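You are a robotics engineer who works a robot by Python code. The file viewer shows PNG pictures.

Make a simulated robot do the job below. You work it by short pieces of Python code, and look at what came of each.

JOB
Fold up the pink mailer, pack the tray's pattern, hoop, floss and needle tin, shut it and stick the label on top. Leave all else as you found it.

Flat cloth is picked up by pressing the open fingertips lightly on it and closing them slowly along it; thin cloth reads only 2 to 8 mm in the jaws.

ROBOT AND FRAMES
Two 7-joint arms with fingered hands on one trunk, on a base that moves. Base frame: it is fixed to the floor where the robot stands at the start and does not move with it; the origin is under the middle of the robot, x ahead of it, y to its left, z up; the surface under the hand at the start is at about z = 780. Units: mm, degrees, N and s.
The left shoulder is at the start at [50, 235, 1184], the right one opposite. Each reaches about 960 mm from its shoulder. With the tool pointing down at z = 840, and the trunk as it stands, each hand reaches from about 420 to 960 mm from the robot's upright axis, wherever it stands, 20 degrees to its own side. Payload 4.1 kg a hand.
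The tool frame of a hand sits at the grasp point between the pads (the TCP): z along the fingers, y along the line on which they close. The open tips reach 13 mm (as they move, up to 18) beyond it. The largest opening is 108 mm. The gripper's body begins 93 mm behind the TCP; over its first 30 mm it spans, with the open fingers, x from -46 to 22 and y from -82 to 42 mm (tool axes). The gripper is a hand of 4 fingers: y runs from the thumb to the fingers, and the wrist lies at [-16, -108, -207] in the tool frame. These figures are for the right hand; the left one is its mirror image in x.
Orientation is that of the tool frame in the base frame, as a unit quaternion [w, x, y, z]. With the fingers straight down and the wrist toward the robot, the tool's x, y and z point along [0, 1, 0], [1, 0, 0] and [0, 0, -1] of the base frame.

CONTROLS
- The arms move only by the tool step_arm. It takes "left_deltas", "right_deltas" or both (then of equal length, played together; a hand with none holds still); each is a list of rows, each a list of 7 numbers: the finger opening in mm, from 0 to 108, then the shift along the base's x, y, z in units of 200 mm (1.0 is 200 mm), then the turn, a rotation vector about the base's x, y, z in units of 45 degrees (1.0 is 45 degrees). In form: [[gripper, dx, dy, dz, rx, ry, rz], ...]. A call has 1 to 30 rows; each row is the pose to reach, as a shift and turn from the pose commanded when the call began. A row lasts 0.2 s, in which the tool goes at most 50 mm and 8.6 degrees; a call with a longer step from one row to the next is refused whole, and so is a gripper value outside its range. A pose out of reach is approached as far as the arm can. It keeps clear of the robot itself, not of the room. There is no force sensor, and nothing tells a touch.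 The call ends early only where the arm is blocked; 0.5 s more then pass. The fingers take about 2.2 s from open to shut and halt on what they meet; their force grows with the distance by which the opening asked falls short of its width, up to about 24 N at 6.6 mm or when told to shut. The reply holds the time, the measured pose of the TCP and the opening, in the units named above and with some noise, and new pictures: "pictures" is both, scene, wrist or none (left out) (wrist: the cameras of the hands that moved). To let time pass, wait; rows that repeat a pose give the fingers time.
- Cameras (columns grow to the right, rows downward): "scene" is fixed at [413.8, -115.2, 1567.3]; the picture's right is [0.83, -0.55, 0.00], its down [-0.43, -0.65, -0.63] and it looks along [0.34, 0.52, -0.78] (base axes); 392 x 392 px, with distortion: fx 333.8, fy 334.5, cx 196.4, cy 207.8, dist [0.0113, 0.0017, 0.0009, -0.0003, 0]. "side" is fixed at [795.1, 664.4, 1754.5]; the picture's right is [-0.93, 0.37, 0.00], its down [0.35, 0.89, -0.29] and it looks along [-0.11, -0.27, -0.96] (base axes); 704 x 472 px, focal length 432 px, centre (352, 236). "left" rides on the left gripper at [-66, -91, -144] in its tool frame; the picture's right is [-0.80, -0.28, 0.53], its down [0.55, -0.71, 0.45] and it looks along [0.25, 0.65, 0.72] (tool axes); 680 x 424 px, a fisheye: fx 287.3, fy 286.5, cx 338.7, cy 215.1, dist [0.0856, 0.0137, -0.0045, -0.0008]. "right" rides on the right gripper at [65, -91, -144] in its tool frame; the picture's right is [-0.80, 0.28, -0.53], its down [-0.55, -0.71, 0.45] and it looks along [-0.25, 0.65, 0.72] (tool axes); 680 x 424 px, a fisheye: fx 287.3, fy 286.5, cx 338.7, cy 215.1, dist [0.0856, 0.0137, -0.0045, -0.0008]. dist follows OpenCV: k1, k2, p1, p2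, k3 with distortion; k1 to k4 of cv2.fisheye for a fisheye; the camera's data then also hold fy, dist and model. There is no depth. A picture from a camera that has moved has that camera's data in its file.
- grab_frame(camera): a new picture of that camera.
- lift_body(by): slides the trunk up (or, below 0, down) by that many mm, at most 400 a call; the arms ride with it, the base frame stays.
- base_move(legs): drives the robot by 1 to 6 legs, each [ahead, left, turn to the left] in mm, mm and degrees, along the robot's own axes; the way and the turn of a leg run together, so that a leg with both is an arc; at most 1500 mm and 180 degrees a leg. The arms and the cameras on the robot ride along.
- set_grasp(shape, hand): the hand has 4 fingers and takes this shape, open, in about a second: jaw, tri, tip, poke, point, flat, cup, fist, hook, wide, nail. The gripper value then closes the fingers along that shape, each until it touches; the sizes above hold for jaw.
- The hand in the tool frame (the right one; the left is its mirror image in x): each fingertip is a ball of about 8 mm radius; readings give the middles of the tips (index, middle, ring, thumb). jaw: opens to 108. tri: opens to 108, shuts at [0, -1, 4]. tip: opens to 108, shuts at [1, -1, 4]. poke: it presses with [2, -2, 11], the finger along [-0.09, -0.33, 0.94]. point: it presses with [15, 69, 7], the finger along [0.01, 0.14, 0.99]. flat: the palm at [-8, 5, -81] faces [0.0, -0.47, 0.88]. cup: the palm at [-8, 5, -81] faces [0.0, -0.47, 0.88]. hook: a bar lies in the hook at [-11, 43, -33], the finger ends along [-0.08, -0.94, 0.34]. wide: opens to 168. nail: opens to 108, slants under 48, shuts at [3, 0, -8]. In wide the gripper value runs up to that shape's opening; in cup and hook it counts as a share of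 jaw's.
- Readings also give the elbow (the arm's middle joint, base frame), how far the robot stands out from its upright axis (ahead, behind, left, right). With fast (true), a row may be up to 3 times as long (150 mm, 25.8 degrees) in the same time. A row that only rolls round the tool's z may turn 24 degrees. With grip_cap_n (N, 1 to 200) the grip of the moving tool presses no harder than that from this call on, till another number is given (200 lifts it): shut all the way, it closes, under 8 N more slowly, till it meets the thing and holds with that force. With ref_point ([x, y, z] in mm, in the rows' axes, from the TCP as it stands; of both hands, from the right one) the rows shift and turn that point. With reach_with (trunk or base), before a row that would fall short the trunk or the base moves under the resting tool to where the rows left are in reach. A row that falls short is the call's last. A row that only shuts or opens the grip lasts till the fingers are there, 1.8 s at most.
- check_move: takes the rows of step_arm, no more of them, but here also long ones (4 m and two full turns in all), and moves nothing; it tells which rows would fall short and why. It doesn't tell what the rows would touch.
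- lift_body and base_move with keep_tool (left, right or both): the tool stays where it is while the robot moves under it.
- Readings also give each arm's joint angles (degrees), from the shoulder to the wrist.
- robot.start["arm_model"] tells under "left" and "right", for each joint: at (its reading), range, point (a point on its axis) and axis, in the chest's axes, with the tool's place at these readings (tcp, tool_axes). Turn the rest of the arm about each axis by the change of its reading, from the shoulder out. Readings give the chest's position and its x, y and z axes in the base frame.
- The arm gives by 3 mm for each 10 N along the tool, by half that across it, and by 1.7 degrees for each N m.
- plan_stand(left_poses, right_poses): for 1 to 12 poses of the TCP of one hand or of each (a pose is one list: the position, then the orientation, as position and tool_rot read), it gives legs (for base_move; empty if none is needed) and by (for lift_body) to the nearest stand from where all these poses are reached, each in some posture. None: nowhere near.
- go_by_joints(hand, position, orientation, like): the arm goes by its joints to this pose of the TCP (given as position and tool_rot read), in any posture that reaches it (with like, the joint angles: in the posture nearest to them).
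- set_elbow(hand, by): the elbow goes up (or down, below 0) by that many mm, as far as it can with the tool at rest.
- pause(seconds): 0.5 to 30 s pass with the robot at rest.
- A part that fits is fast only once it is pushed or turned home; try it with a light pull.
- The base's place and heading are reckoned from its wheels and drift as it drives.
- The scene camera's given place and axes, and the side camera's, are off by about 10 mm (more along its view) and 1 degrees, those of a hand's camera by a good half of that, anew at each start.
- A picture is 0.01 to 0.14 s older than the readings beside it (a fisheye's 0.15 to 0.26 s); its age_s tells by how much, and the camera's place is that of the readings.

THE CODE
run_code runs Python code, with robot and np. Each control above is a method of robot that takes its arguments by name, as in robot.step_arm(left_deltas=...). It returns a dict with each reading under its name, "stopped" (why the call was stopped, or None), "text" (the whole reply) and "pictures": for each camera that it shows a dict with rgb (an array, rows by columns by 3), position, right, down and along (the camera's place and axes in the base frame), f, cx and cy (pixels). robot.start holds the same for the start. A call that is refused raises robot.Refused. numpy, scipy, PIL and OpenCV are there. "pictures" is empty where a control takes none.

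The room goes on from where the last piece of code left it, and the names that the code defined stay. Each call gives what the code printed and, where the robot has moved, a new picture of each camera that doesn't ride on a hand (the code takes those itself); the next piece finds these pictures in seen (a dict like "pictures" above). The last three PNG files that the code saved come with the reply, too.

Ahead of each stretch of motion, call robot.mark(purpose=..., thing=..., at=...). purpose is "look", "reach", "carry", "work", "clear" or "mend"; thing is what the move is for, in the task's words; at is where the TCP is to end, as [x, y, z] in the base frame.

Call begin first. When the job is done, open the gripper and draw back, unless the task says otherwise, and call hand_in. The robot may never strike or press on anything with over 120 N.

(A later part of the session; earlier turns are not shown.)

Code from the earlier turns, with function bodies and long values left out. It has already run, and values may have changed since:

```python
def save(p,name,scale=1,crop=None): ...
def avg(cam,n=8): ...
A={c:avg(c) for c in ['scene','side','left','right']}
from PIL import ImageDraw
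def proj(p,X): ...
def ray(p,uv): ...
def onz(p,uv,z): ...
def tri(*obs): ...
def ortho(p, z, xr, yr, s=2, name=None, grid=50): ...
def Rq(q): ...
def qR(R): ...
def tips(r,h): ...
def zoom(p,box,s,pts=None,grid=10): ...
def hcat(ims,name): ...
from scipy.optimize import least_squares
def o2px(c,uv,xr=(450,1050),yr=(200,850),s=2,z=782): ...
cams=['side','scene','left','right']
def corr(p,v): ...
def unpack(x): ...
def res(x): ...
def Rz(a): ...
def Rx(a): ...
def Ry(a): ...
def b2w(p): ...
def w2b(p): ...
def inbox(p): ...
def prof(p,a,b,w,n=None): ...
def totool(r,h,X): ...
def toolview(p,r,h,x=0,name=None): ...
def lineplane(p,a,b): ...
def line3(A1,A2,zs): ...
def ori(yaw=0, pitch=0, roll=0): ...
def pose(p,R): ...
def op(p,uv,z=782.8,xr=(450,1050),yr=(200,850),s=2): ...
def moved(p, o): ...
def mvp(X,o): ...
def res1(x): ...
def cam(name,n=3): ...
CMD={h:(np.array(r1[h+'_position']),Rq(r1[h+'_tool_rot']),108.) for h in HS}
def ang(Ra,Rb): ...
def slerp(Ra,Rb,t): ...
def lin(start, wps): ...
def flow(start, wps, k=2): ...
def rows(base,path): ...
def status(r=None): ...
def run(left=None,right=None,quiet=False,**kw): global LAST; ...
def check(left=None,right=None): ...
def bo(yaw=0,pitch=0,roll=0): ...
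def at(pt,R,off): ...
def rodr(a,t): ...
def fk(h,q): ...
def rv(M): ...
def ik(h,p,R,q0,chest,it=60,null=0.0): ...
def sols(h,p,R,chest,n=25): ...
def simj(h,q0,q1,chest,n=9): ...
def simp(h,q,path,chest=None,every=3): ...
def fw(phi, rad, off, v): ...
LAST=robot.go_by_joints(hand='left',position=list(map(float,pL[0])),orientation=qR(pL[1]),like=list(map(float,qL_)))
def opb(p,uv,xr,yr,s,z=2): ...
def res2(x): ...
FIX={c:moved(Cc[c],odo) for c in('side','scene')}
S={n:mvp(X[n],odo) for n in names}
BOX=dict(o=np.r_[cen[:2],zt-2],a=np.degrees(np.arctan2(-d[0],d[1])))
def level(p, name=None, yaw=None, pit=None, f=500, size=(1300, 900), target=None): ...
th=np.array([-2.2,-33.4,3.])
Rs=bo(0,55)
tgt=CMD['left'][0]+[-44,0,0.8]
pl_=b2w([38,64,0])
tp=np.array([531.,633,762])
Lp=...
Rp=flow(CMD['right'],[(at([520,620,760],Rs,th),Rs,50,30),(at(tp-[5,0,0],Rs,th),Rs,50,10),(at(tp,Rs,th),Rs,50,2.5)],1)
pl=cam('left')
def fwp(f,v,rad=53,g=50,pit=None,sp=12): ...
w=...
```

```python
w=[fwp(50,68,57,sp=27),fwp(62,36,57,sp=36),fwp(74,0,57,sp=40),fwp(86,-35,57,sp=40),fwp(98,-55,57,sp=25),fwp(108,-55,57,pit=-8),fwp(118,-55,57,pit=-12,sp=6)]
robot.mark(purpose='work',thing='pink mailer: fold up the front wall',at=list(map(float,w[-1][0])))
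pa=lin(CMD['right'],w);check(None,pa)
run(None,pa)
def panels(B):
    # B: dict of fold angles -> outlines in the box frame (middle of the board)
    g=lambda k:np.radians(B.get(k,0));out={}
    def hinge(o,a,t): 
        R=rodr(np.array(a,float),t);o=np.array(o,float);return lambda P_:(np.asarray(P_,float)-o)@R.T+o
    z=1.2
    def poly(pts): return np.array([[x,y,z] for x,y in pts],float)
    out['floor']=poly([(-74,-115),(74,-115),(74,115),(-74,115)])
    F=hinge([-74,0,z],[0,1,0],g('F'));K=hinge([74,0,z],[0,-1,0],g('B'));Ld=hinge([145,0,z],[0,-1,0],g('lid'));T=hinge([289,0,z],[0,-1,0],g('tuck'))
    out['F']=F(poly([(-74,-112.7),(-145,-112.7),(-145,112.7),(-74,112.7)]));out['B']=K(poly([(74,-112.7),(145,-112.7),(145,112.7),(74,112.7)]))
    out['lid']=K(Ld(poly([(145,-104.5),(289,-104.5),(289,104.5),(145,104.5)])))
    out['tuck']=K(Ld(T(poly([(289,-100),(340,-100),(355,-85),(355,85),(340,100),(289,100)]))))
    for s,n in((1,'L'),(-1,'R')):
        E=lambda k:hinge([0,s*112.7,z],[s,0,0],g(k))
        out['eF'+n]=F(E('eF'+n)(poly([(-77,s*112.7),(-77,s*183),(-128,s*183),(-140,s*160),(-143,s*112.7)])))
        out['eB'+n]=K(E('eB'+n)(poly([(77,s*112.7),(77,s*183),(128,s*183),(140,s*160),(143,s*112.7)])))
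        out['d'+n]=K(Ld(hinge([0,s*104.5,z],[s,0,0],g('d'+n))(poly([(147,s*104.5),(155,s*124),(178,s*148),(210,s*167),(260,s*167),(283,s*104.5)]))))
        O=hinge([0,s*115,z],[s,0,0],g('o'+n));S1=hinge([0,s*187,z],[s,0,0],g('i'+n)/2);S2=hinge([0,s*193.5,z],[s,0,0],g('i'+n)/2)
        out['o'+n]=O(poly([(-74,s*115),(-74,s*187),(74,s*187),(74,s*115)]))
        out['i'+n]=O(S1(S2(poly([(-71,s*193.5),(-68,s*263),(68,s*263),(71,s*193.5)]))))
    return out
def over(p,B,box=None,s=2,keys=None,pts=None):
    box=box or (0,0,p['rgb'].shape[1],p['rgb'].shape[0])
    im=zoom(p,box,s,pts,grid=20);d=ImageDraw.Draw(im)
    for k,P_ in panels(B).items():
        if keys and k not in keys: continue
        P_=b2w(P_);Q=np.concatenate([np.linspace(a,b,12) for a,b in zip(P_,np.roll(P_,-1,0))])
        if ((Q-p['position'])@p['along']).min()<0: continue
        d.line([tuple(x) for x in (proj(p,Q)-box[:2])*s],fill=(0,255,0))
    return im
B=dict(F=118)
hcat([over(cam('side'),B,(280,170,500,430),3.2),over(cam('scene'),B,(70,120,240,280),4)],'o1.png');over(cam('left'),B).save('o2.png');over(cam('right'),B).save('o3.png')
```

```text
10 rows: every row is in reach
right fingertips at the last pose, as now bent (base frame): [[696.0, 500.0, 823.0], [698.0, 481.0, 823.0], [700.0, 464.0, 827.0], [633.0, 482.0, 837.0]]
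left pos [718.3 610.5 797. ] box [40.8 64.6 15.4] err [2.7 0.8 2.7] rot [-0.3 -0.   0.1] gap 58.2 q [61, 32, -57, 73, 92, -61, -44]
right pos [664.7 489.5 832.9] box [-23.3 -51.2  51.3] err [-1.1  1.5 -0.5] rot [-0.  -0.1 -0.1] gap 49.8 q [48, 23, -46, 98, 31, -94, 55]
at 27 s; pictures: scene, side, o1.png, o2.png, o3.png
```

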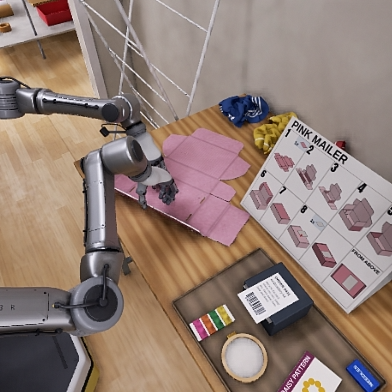

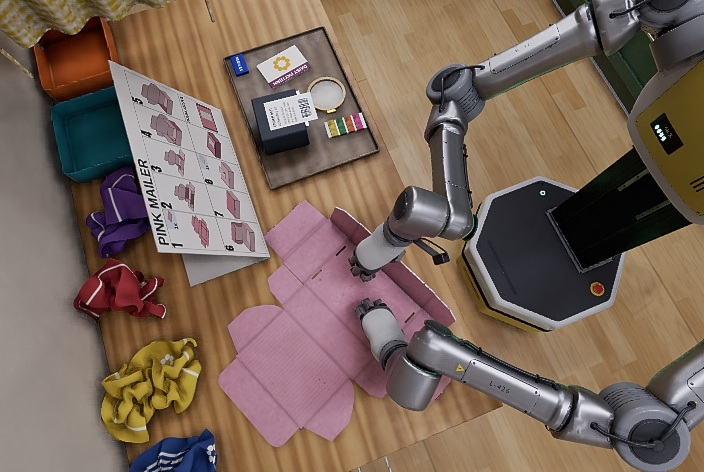

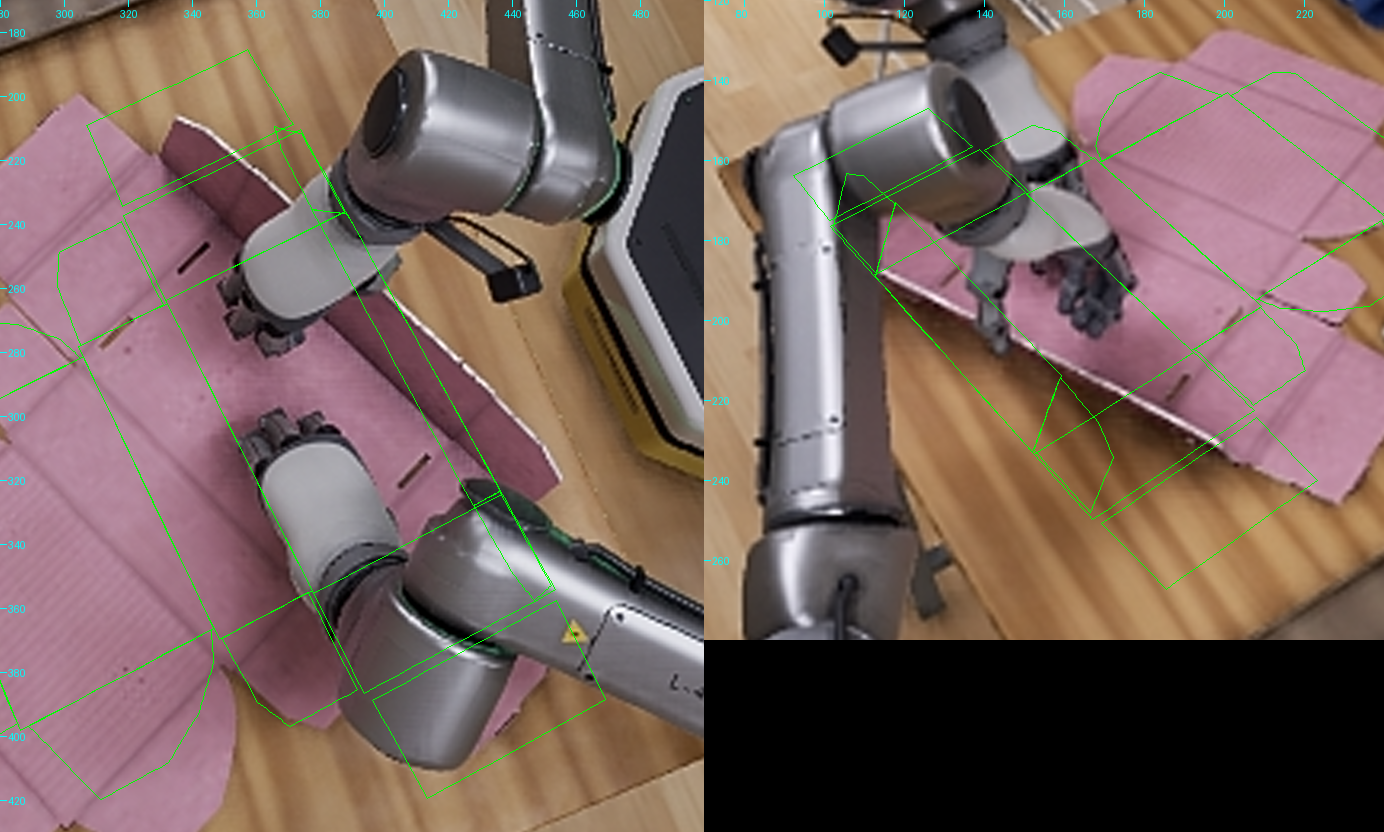

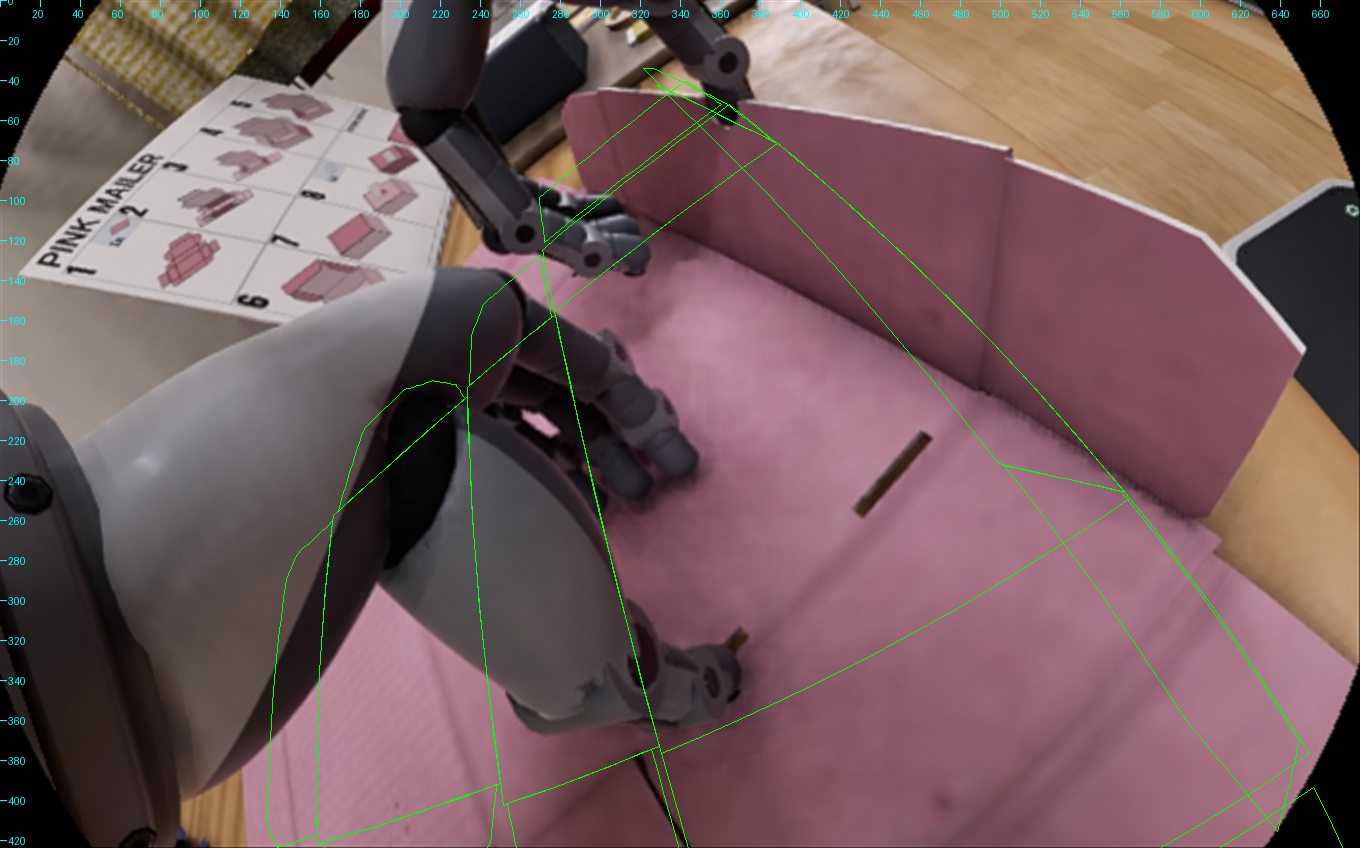

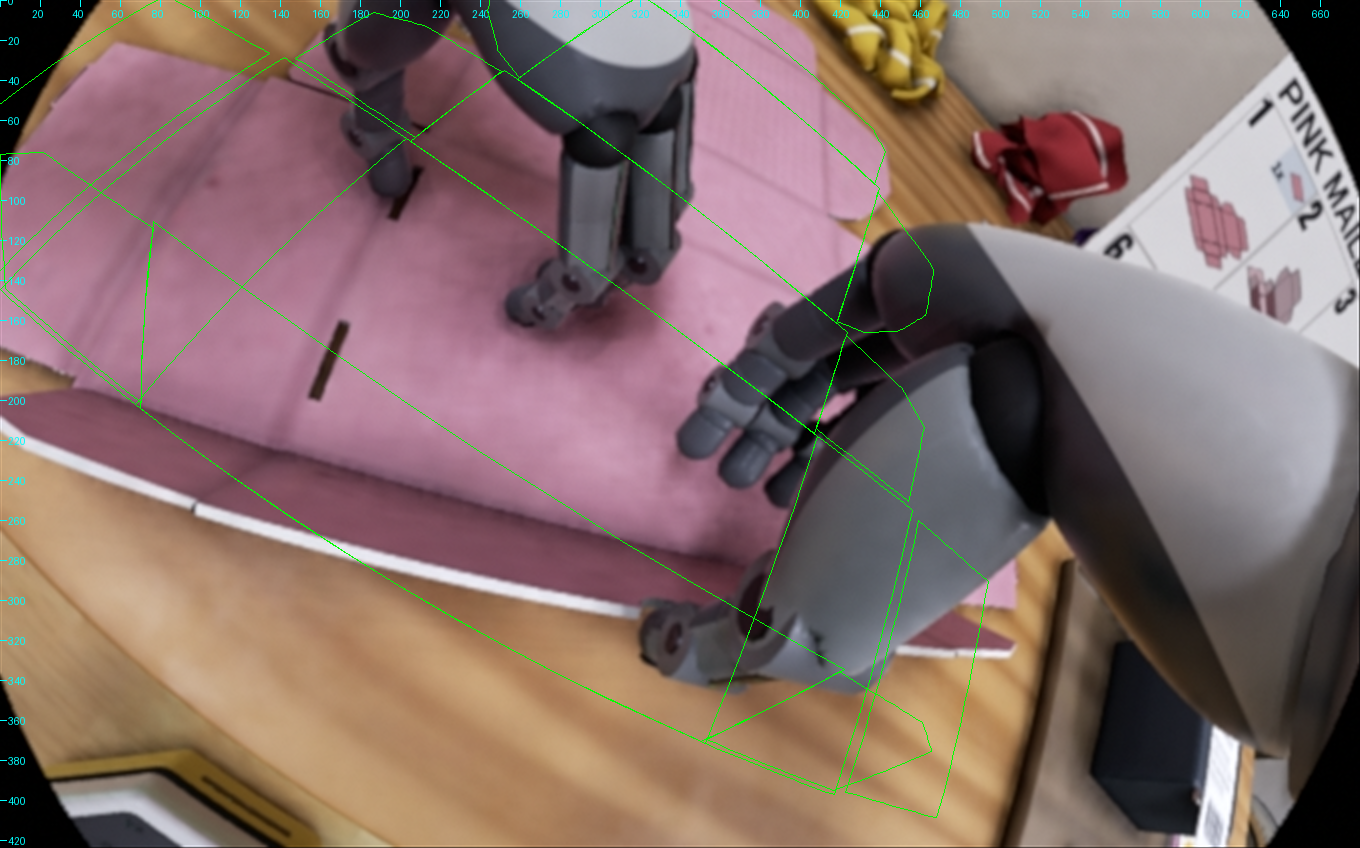

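```python
V={c:cam(c) for c in cams}
ortho(V['side'],783.5,(500,1100),(200,900),1.9,'o1.png')
d=np.abs(V['side']['rgb'].astype(int)-A['side']['rgb'].astype(int)).sum(2)
hcat([zoom(A['side'],(30,30,310,360),2.4),zoom(V['side'],(30,30,310,360),2.4)],'o2.png')
ortho(V['right'],783.5,(500,1100),(200,900),1.9,'o3.png')
print(LAST['left_fingertips'],LAST['right_fingertips'])
```

```text
[[-8.1, 34.2, 4.7], [9.7, 37.5, 3.9], [27.4, 38.5, 0.2], [4.4, -37.9, 1.8]] [[9.2, 33.6, 3.8], [-10.0, 32.4, 3.7], [-28.3, 32.4, 0.4], [-3.7, -33.1, 3.2]]
at 27 s; pictures: o1.png, o2.png, o3.png
```

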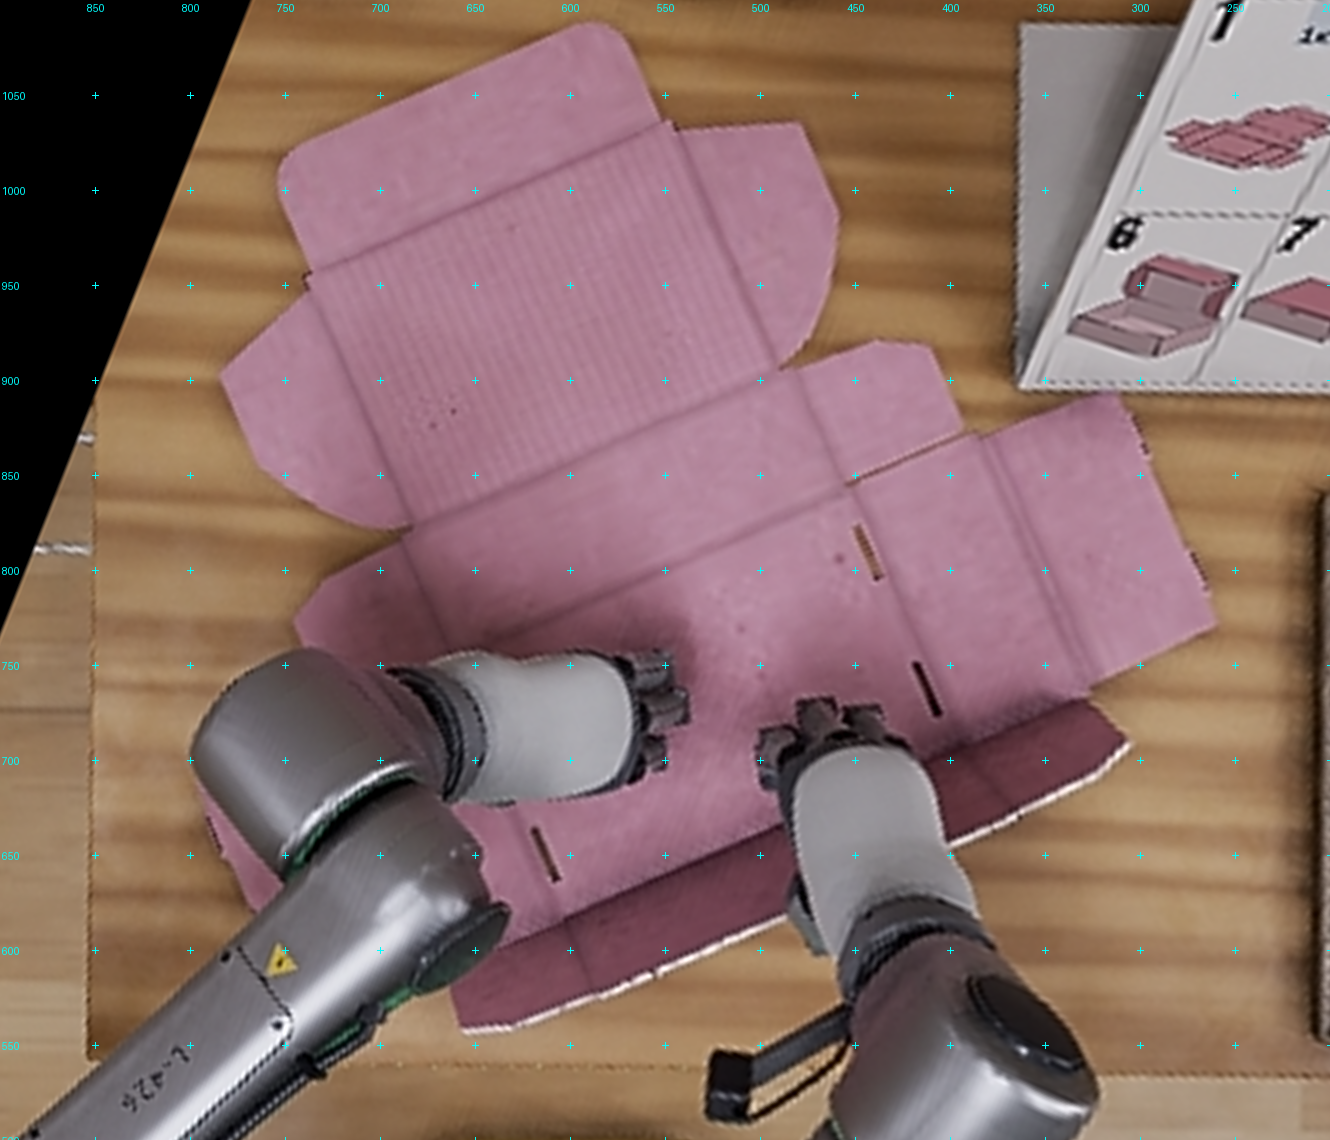

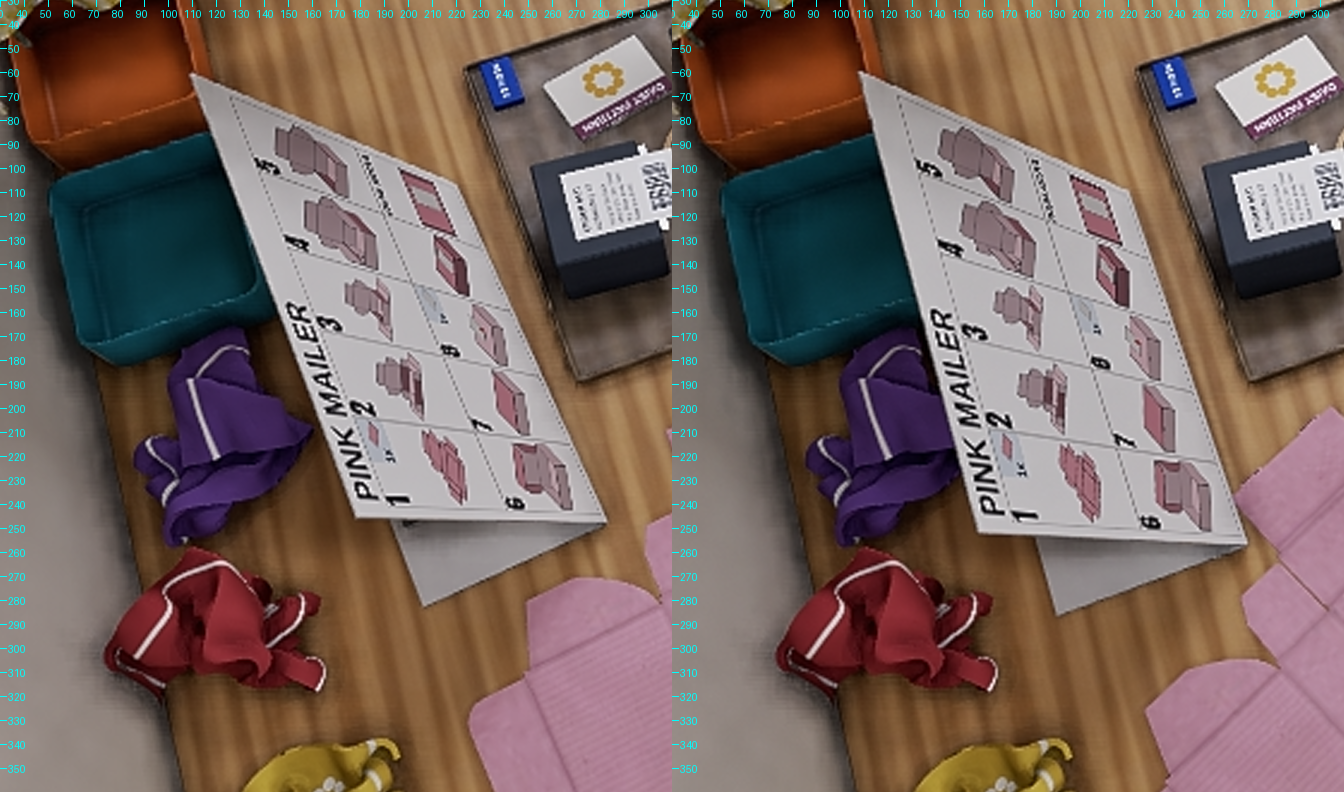

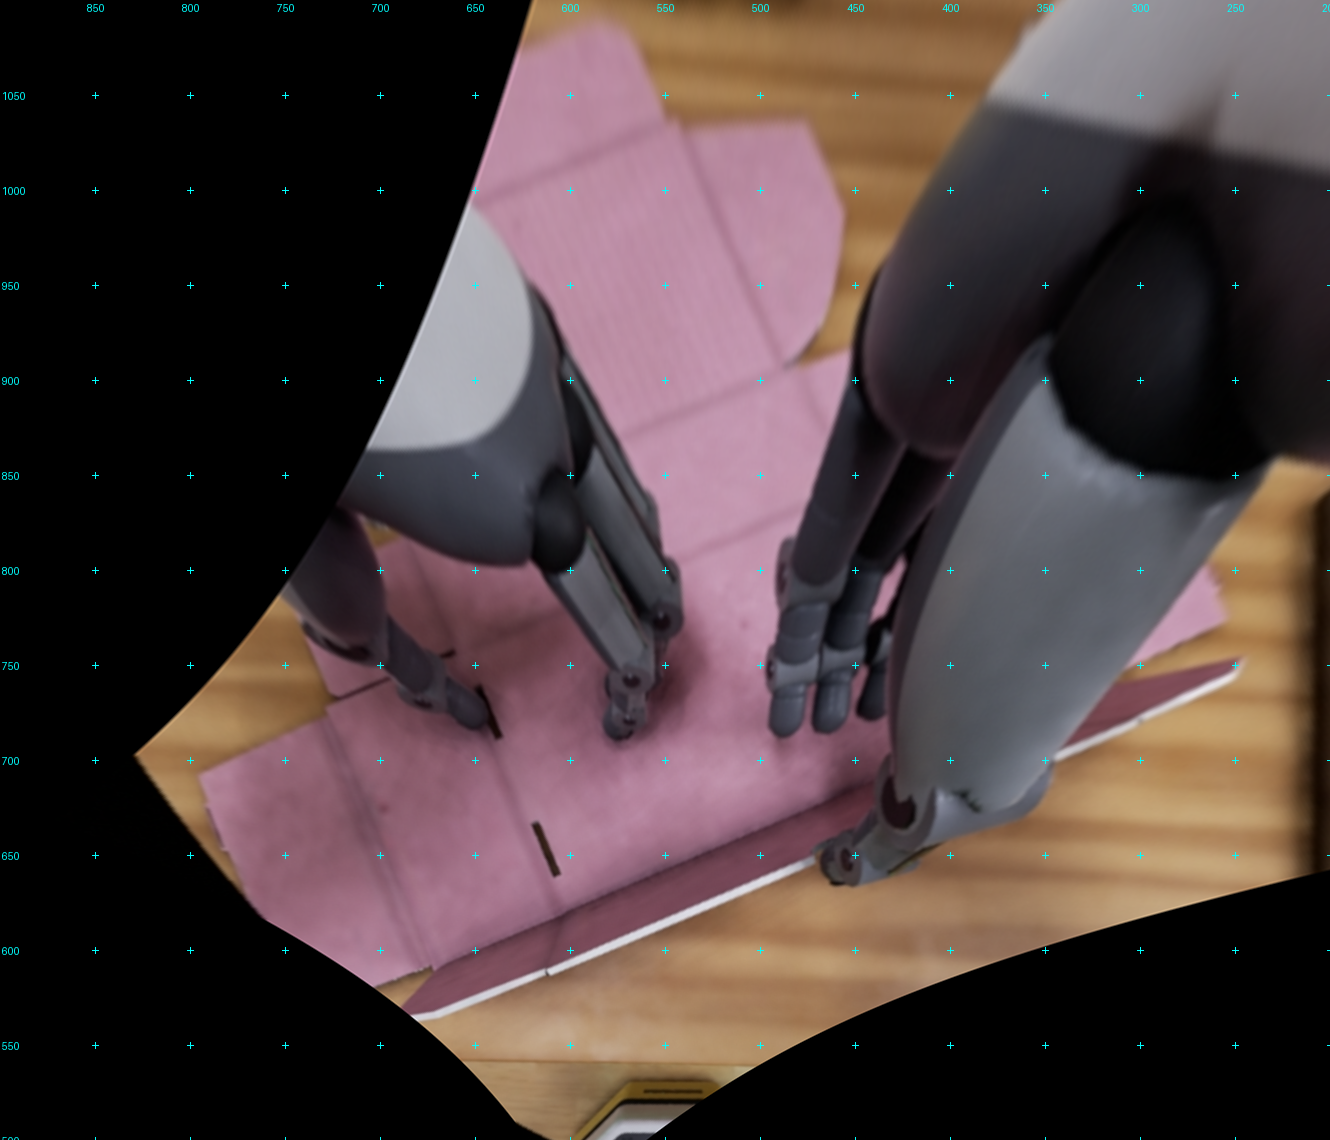

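```python
def mp(B,key):
    if isinstance(key,str):
        k={'sRB':(39.3,-109.5),'sRF':(-39.3,-109.5),'sLB':(39.3,109.5),'sLF':(-39.3,109.5)}[key];P_=np.array([k[0],k[1],2.3]);n='floor'
    else: n=key[0];P_=panels(B)[n][key[1]]
    t=B.get('tilt',0)
    if t and (n in('floor','F') or n[:2] in('eF','oL','oR','iL','iR')):
        o=np.array([74,0,1.2]);P_=(P_-o)@Ry(t).T+o
    return P_
def fit(obs,B,free,pose=True,verbose=True):
    B=dict(B)
    def un(x):
        b=dict(B);b.update(zip(free,x[3:]));return b
    def rs(x):
        b=un(x);o=np.r_[x[:2],BOX['o'][2]];R=Rz(x[2])
        r=[(proj(p,o+R@mp(b,k))-uv)*np.linalg.norm(o+R@mp(b,k)-p['position'])/p['f'] for p,k,uv in obs]
        w=0.01 if pose else 100
        return np.r_[np.concatenate(r),w*(x[:3]-np.r_[BOX['o'][:2],BOX['a']])]
    s=least_squares(rs,np.r_[BOX['o'][:2],BOX['a'],[B.get(k,0) for k in free]],loss='soft_l1',f_scale=2)
    if pose: BOX['o']=np.r_[s.x[:2],BOX['o'][2]];BOX['a']=s.x[2]
    B=un(s.x)
    if verbose: print(BOX,{k:round(float(v),1) for k,v in B.items()},'\nres',rs(s.x)[:-3])
    return B
def ow(p,uv,z=783.5,xr=(500,1100),yr=(200,900),s=1.9): return proj(p,np.array([xr[1]-uv[1]/s,yr[1]-uv[0]/s,z]))
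ob=[(V['side'],k,ow(V['side'],uv)) for k,uv in {'sRB':(868,553),'sRF':(927,689),'sLF':(545,854),('iR',1):(1217,626),('dR',4):(801,123),('dL',4):(220,377),('eBR',2):(932,348),('F',2):(654,973),('F',1):(1018,818),('eFR',2):(1132,742),('eFL',2):(461,1028)}.items()]
ob+=[(V['right'],k,ow(V['right'],uv)) for k,uv in {'sLF':(546,849),'sLB':(487,712),('iL',2):(199,775),('dR',4):(808,121),('F',2):(548,971),('F',1):(1139,720)}.items()]
ob+=[(V['left'],k,np.array(uv)/2) for k,uv in {'sLF':(892,474),('F',2):(1011,150),('eFL',2):(1304,350)}.items()]
B=fit(ob,dict(F=70),['F','tilt','eFL','eFR'])
print(w2b(tips(LAST,'right')),w2b(tips(LAST,'left')))
```

```text
{'o': array([730.7, 527.5, 781.6]), 'a': np.float64(23.08260969320718)} {'F': 64.8, 'tilt': 0.6, 'eFL': 0.3, 'eFR': 0.5} 
res [-1.2 -0.8 -0.4 -1.1 -1.  -0.1 -1.  -0.6 -0.7 -2.6 -3.3 -0.2 -3.1  1.2 21.7 22.  -1.9 -0.3 -0.6 -0.9  0.8  0.2 -1.4  0.3 -0.9  0.3 -2.6  1.4 -1.5  0.1 -1.8
  0.4 -0.8  0.4 -0.  -0.  -1.1  0.3  0.3  0.7]
[[ -42.2  -10.3   40.6]
 [ -49.3  -28.2   41. ]
 [ -54.3  -45.8   44.2]
 [-108.1   -2.3   55. ]] [[  2.9  51.1  10.9]
 [ 18.9  42.5  11.7]
 [ 35.4  36.2  15.4]
 [ 37.  115.9  13.4]]
at 27 s; pictures: none, as the robot has not moved
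```

```python
def fwt(f,v,rad,pit=None,off=0): return b2w(fw(f,rad,off,v)),bo(0,90-f if pit is None else pit)
p,R=fwt(52,-22,48)
robot.mark(purpose='mend',thing='pink mailer front wall',at=list(map(float,p)))
p1=at(b2w([-124,-12,40]),bo(-9,14),th)
pa=flow(CMD['right'],[(p1,bo(-9,14),50,15),(p,R,50,15)],1);check(None,pa)
run(None,pa)
V={c:cam(c) for c in cams}
over(V['left'],dict(F=52),keys=['F','eFL','eFR','floor']).save('o2.png');over(V['right'],dict(F=52),keys=['F','eFL','eFR','floor']).save('o3.png')
```

```text
8 rows: every row is in reach
right fingertips at the last pose, as now bent (base frame): [[667.0, 486.0, 838.0], [674.0, 469.0, 838.0], [678.0, 452.0, 841.0], [623.0, 455.0, 798.0]]
left pos [717.3 608.2 796.5] box [19.4 79.5 14.9] err [ 1.7 -1.5  2.2] rot [-0.2 -0.  -0. ] gap 60.0 q [61, 32, -57, 73, 92, -61, -44]
right pos [643.9 466.8 821.4] box [-103.6  -21.8   39.8] err [-0.1  0.2  1. ] rot [-0.2  0.1 -0.1] gap 49.7 q [18, 32, -46, 108, -21, -37, 58]
at 30 s; pictures: scene, side, o2.png, o3.png
```

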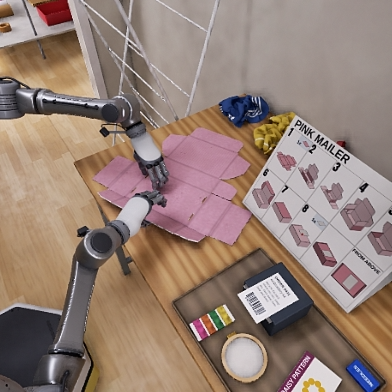

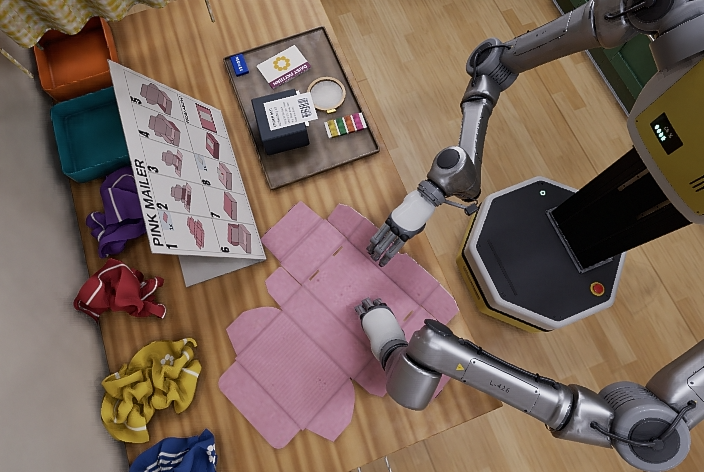

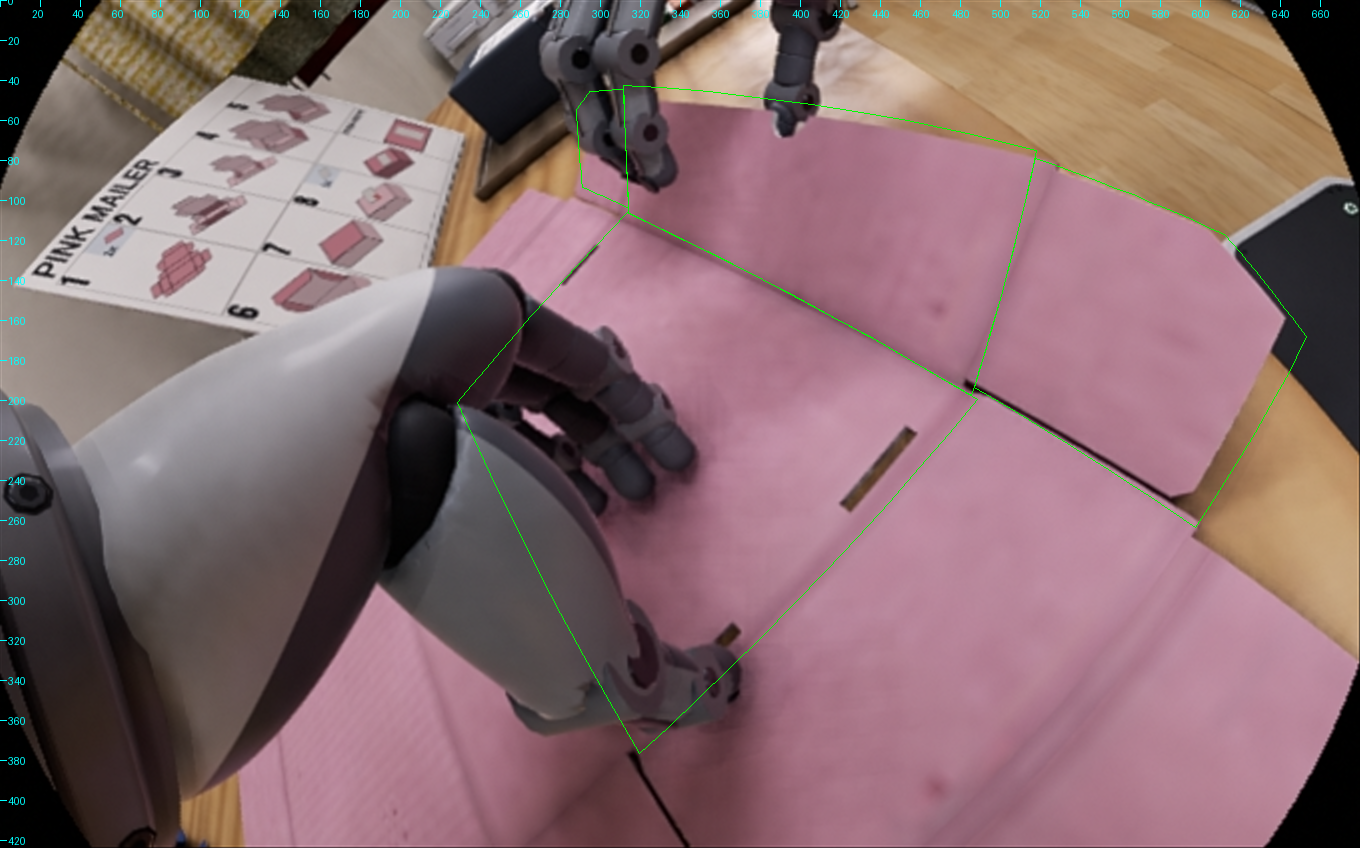

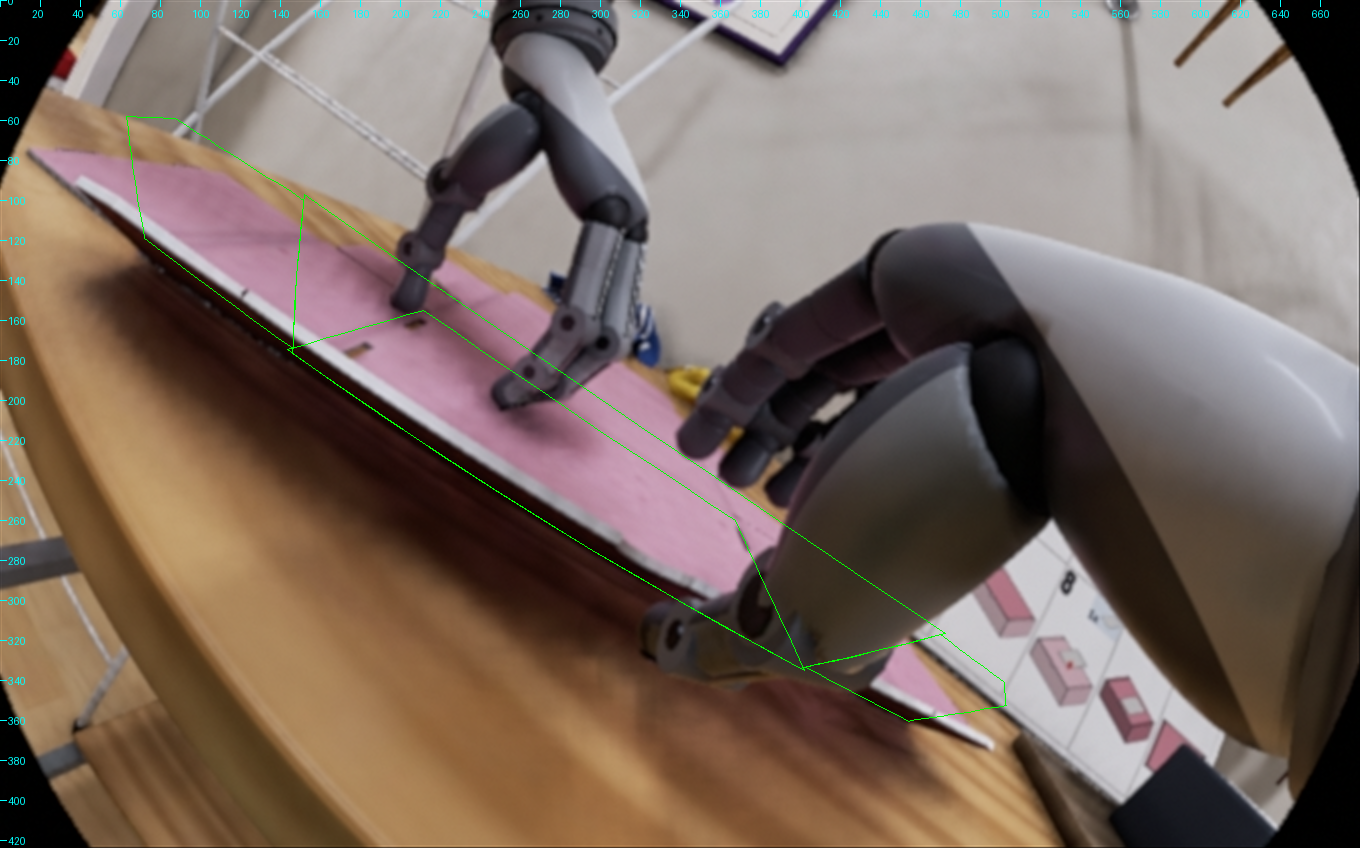

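```python
ob=[(V['left'],k,np.array(uv)/2) for k,uv in {'sLF':(878,469),('F',2):(1057,166),('eFL',2):(1286,319),'sRF':(580,264)}.items()]
ob+=[(V['right'],k,np.array(uv)/2) for k,uv in {('F',2):(245,293),('eFL',2):(80,181),('iL',1):(29,152),('eFR',2):(993,745),'sLF':(358,350)}.items()]
B=fit(ob,dict(F=33),['F'])
over(V['side'],B,(200,180,480,460),4).save('o1.png')
print(onz(V['side'],(265.5,259),783),S['card'],onz(V['side'],(220,109),786),onz(FIX['side'],(220.5,107),786))
print(w2b(tips(LAST,'right')))
```

```text
{'o': array([735.3, 525.6, 781.6]), 'a': np.float64(24.72758031062703)} {'F': 28.6} 
res [-0.8 -0.3 -0.8  0.  -0.9 -0.7 -1.6  0.  -0.4 -0.3 -1.3 -1.8  1.1 -1.8  0.   0.7 -0.9 -0.8]
[906.9 366.1 783. ] [859.8 354.9 783.1] [889.6 -56.5 786. ] [886.6 -61.7 786. ]
[[ -78.5   -6.8   57.4]
 [ -80.1  -26.    56.8]
 [ -82.6  -44.2   59.4]
 [-131.9  -18.2   17. ]]
at 30 s; pictures: o1.png
```

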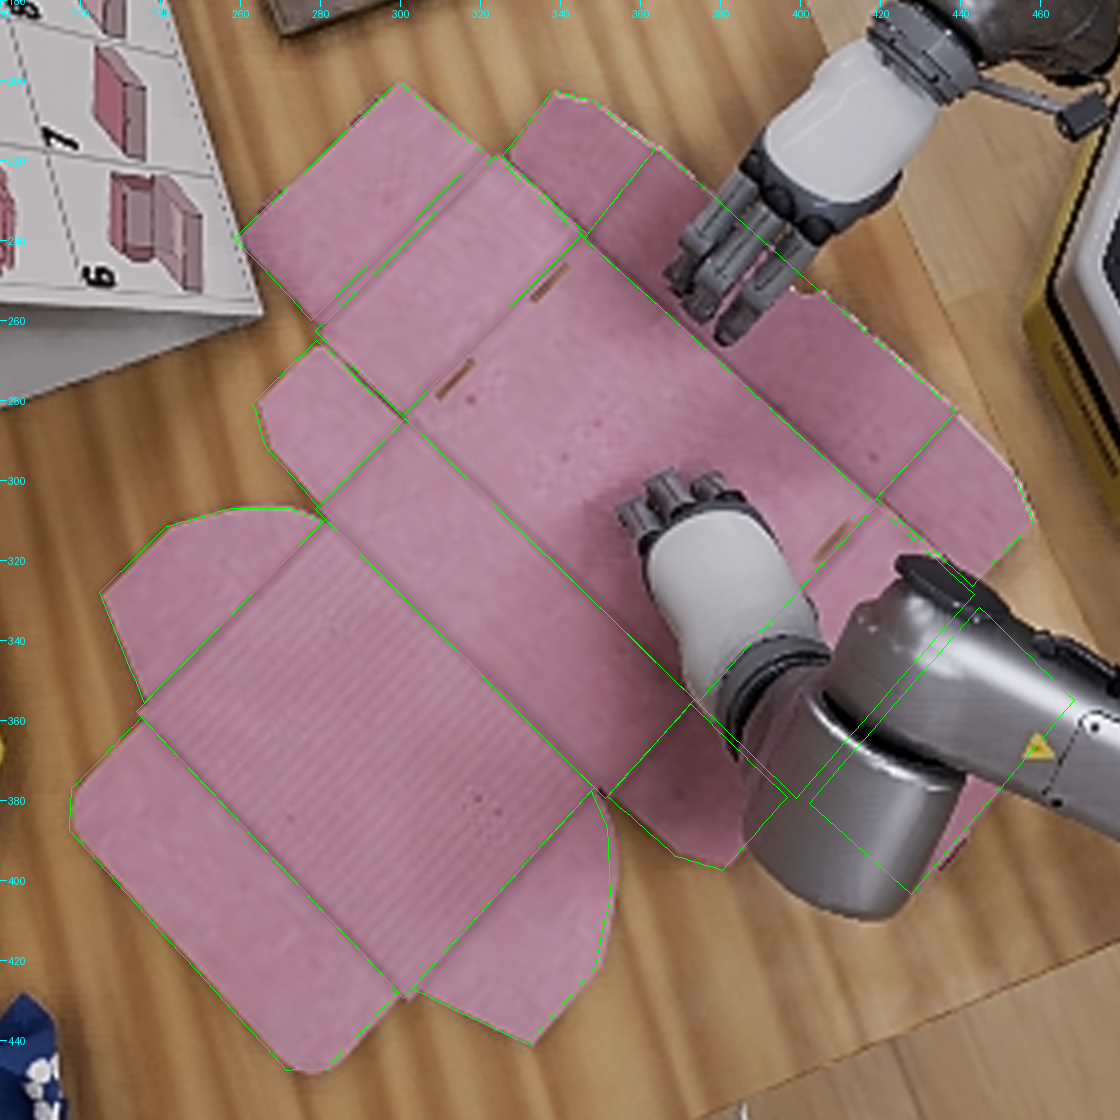

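```python
p,R=fwt(32,-24,50,pit=52)
robot.mark(purpose='mend',thing='pink mailer: pinch the front wall',at=list(map(float,p)))
pa=lin(CMD['right'],[(p,R,8,4.5),(p,R,0)]);check(None,pa)
run(None,pa,grip_cap_n=14)
print(LAST['right_fingertips'])
save(cam('left'),'o1.png',2);save(cam('right'),'o2.png',2)
```

```text
5 rows: every row is in reach
right fingertips at the last pose, as now bent (base frame): [[657.0, 473.0, 833.0], [665.0, 456.0, 833.0], [669.0, 439.0, 835.0], [624.0, 445.0, 781.0]]
left pos [717.2 608.2 796.5] box [18.1 82.6 14.9] err [ 1.6 -1.5  2.2] rot [-0.2 -0.1 -0. ] gap 59.9 q [61, 32, -57, 73, 92, -61, -44]
right pos [640.1 453.3 809.5] box [-116.7  -25.9   27.9] err [ 0.5 -1.8  0.4] rot [-0.3  0.1  0. ] gap 1.3 q [5, 18, -30, 99, -41, -9, 59]
[[8.0, 5.1, 3.3], [-10.1, 5.4, 2.4], [-28.4, 4.3, 1.1], [1.5, -9.5, 3.2]]
at 33 s; pictures: scene, side, o1.png, o2.png
```

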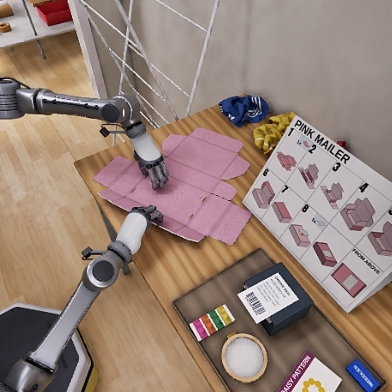

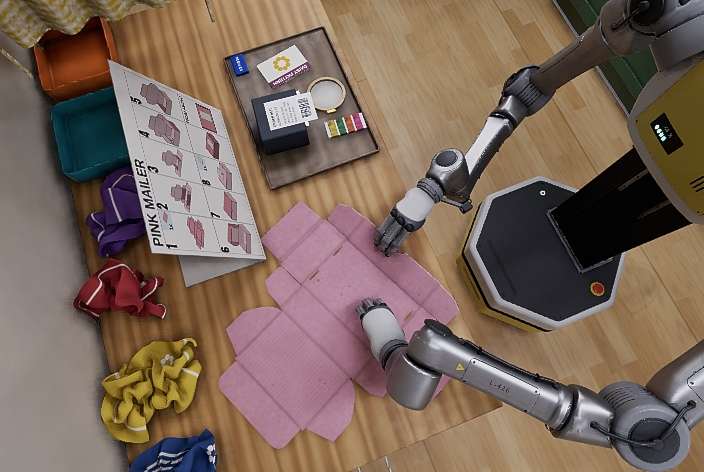

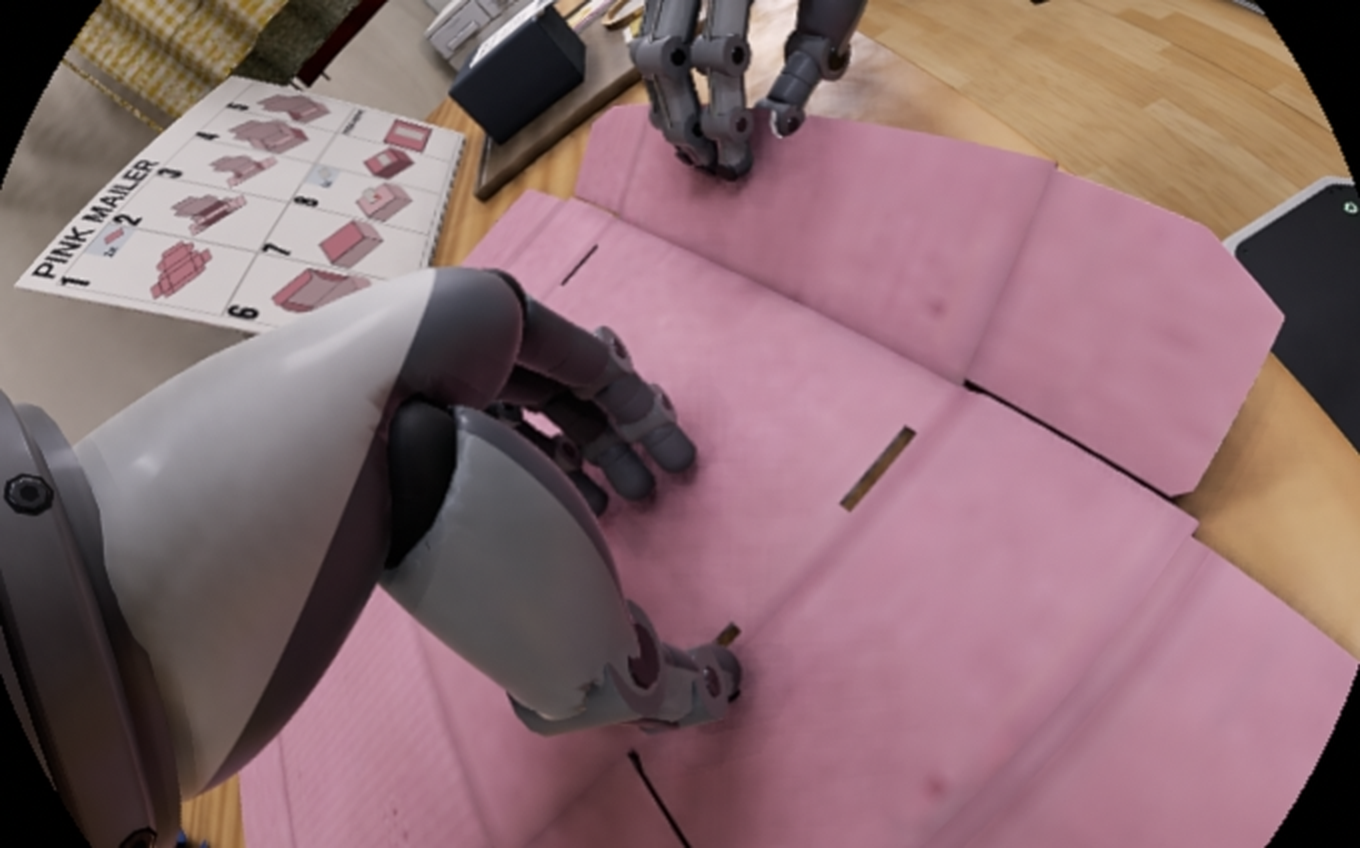

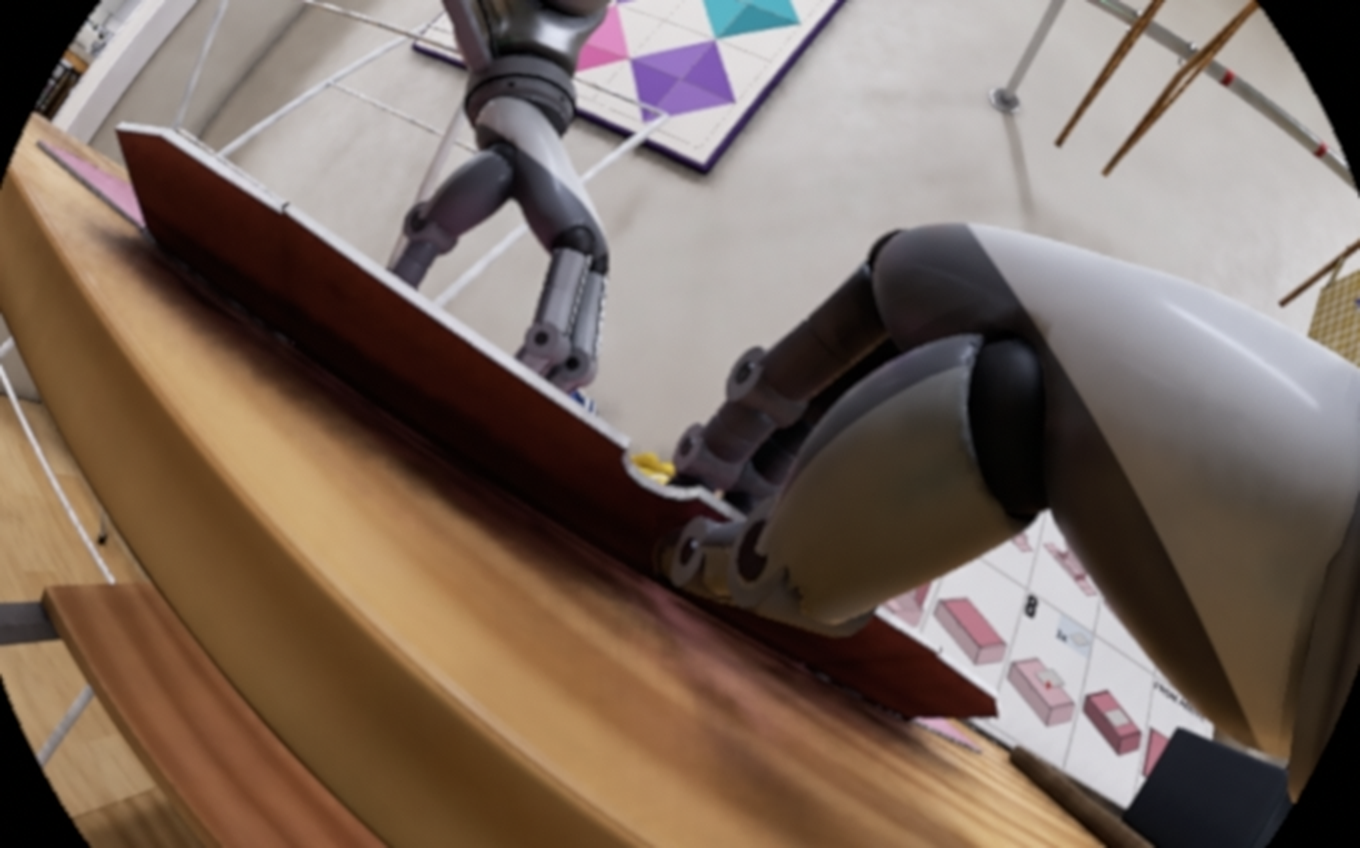

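```python
def carry_box(h,o,a):
    # pose of the hand h once the box it holds has moved to (o,a)
    dR=Rz(a-BOX['a']);return np.r_[o[:2],BOX['o'][2]]+dR@(CMD[h][0]-BOX['o']),dR@CMD[h][1]
o2,a2=np.array([645,560.]),20.
p,R=carry_box('right',o2,a2)
Rp=[CMD['right']]*2+flow(CMD['right'],[(p,R,0,14)])
BOX['o']=np.r_[o2,BOX['o'][2]];BOX['a']=a2
ph=b2w([44,68,0]);ph[2]=791
Lp=flow(CMD['left'],[(CMD['left'][0]+[-3,2,22],None,65,12),(ph+[0,0,25],bo(-90),90,9)],1)
Lp+=[Lp[-1]]*max(0,len(Rp)-len(Lp)+1)+lin(Lp[-1],[(ph+[0,0,7],None,None,9),(ph,None,None,3.5)])
check(Lp,Rp)
robot.mark(purpose='mend',thing='pink mailer: slide clear of the card',at=list(map(float,p)))
run(Lp,Rp)
print(LAST['left_fingertips'])
V={c:cam(c) for c in cams}
over(V['side'],B,(240,180,520,460),4).save('o1.png');over(V['left'],B).save('o2.png')
```

```text
15 rows: every row is in reach
left fingertips at the last pose, as now bent (base frame): [[668.0, 600.0, 787.0], [685.0, 608.0, 787.0], [701.0, 613.0, 791.0], [654.0, 676.0, 789.0]]
right fingertips at the last pose, as now bent (base frame): [[546.0, 507.0, 811.0], [552.0, 490.0, 811.0], [556.0, 473.0, 812.0], [540.0, 497.0, 799.0]]
left pos [664.  638.5 795.1] box [44.7 67.3 13.5] err [ 0.9 -0.4  4.1] rot [-0.5 -0.3 -0.1] gap 91.3 q [53, 43, -60, 96, 76, -52, -15]
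right pos [543.5 499.2 809.3] box [-116.2  -22.4   27.7] err [-0.3  1.6  0.2] rot [-0.2  0.   0. ] gap 1.2 q [-9, 9, -33, 109, -54, -14, 56]
[[-9.0, 53.0, 5.6], [10.8, 52.2, 3.4], [27.6, 52.7, -0.5], [6.0, -52.3, 3.2]]
at 36 s; pictures: scene, side, o1.png, o2.png
```

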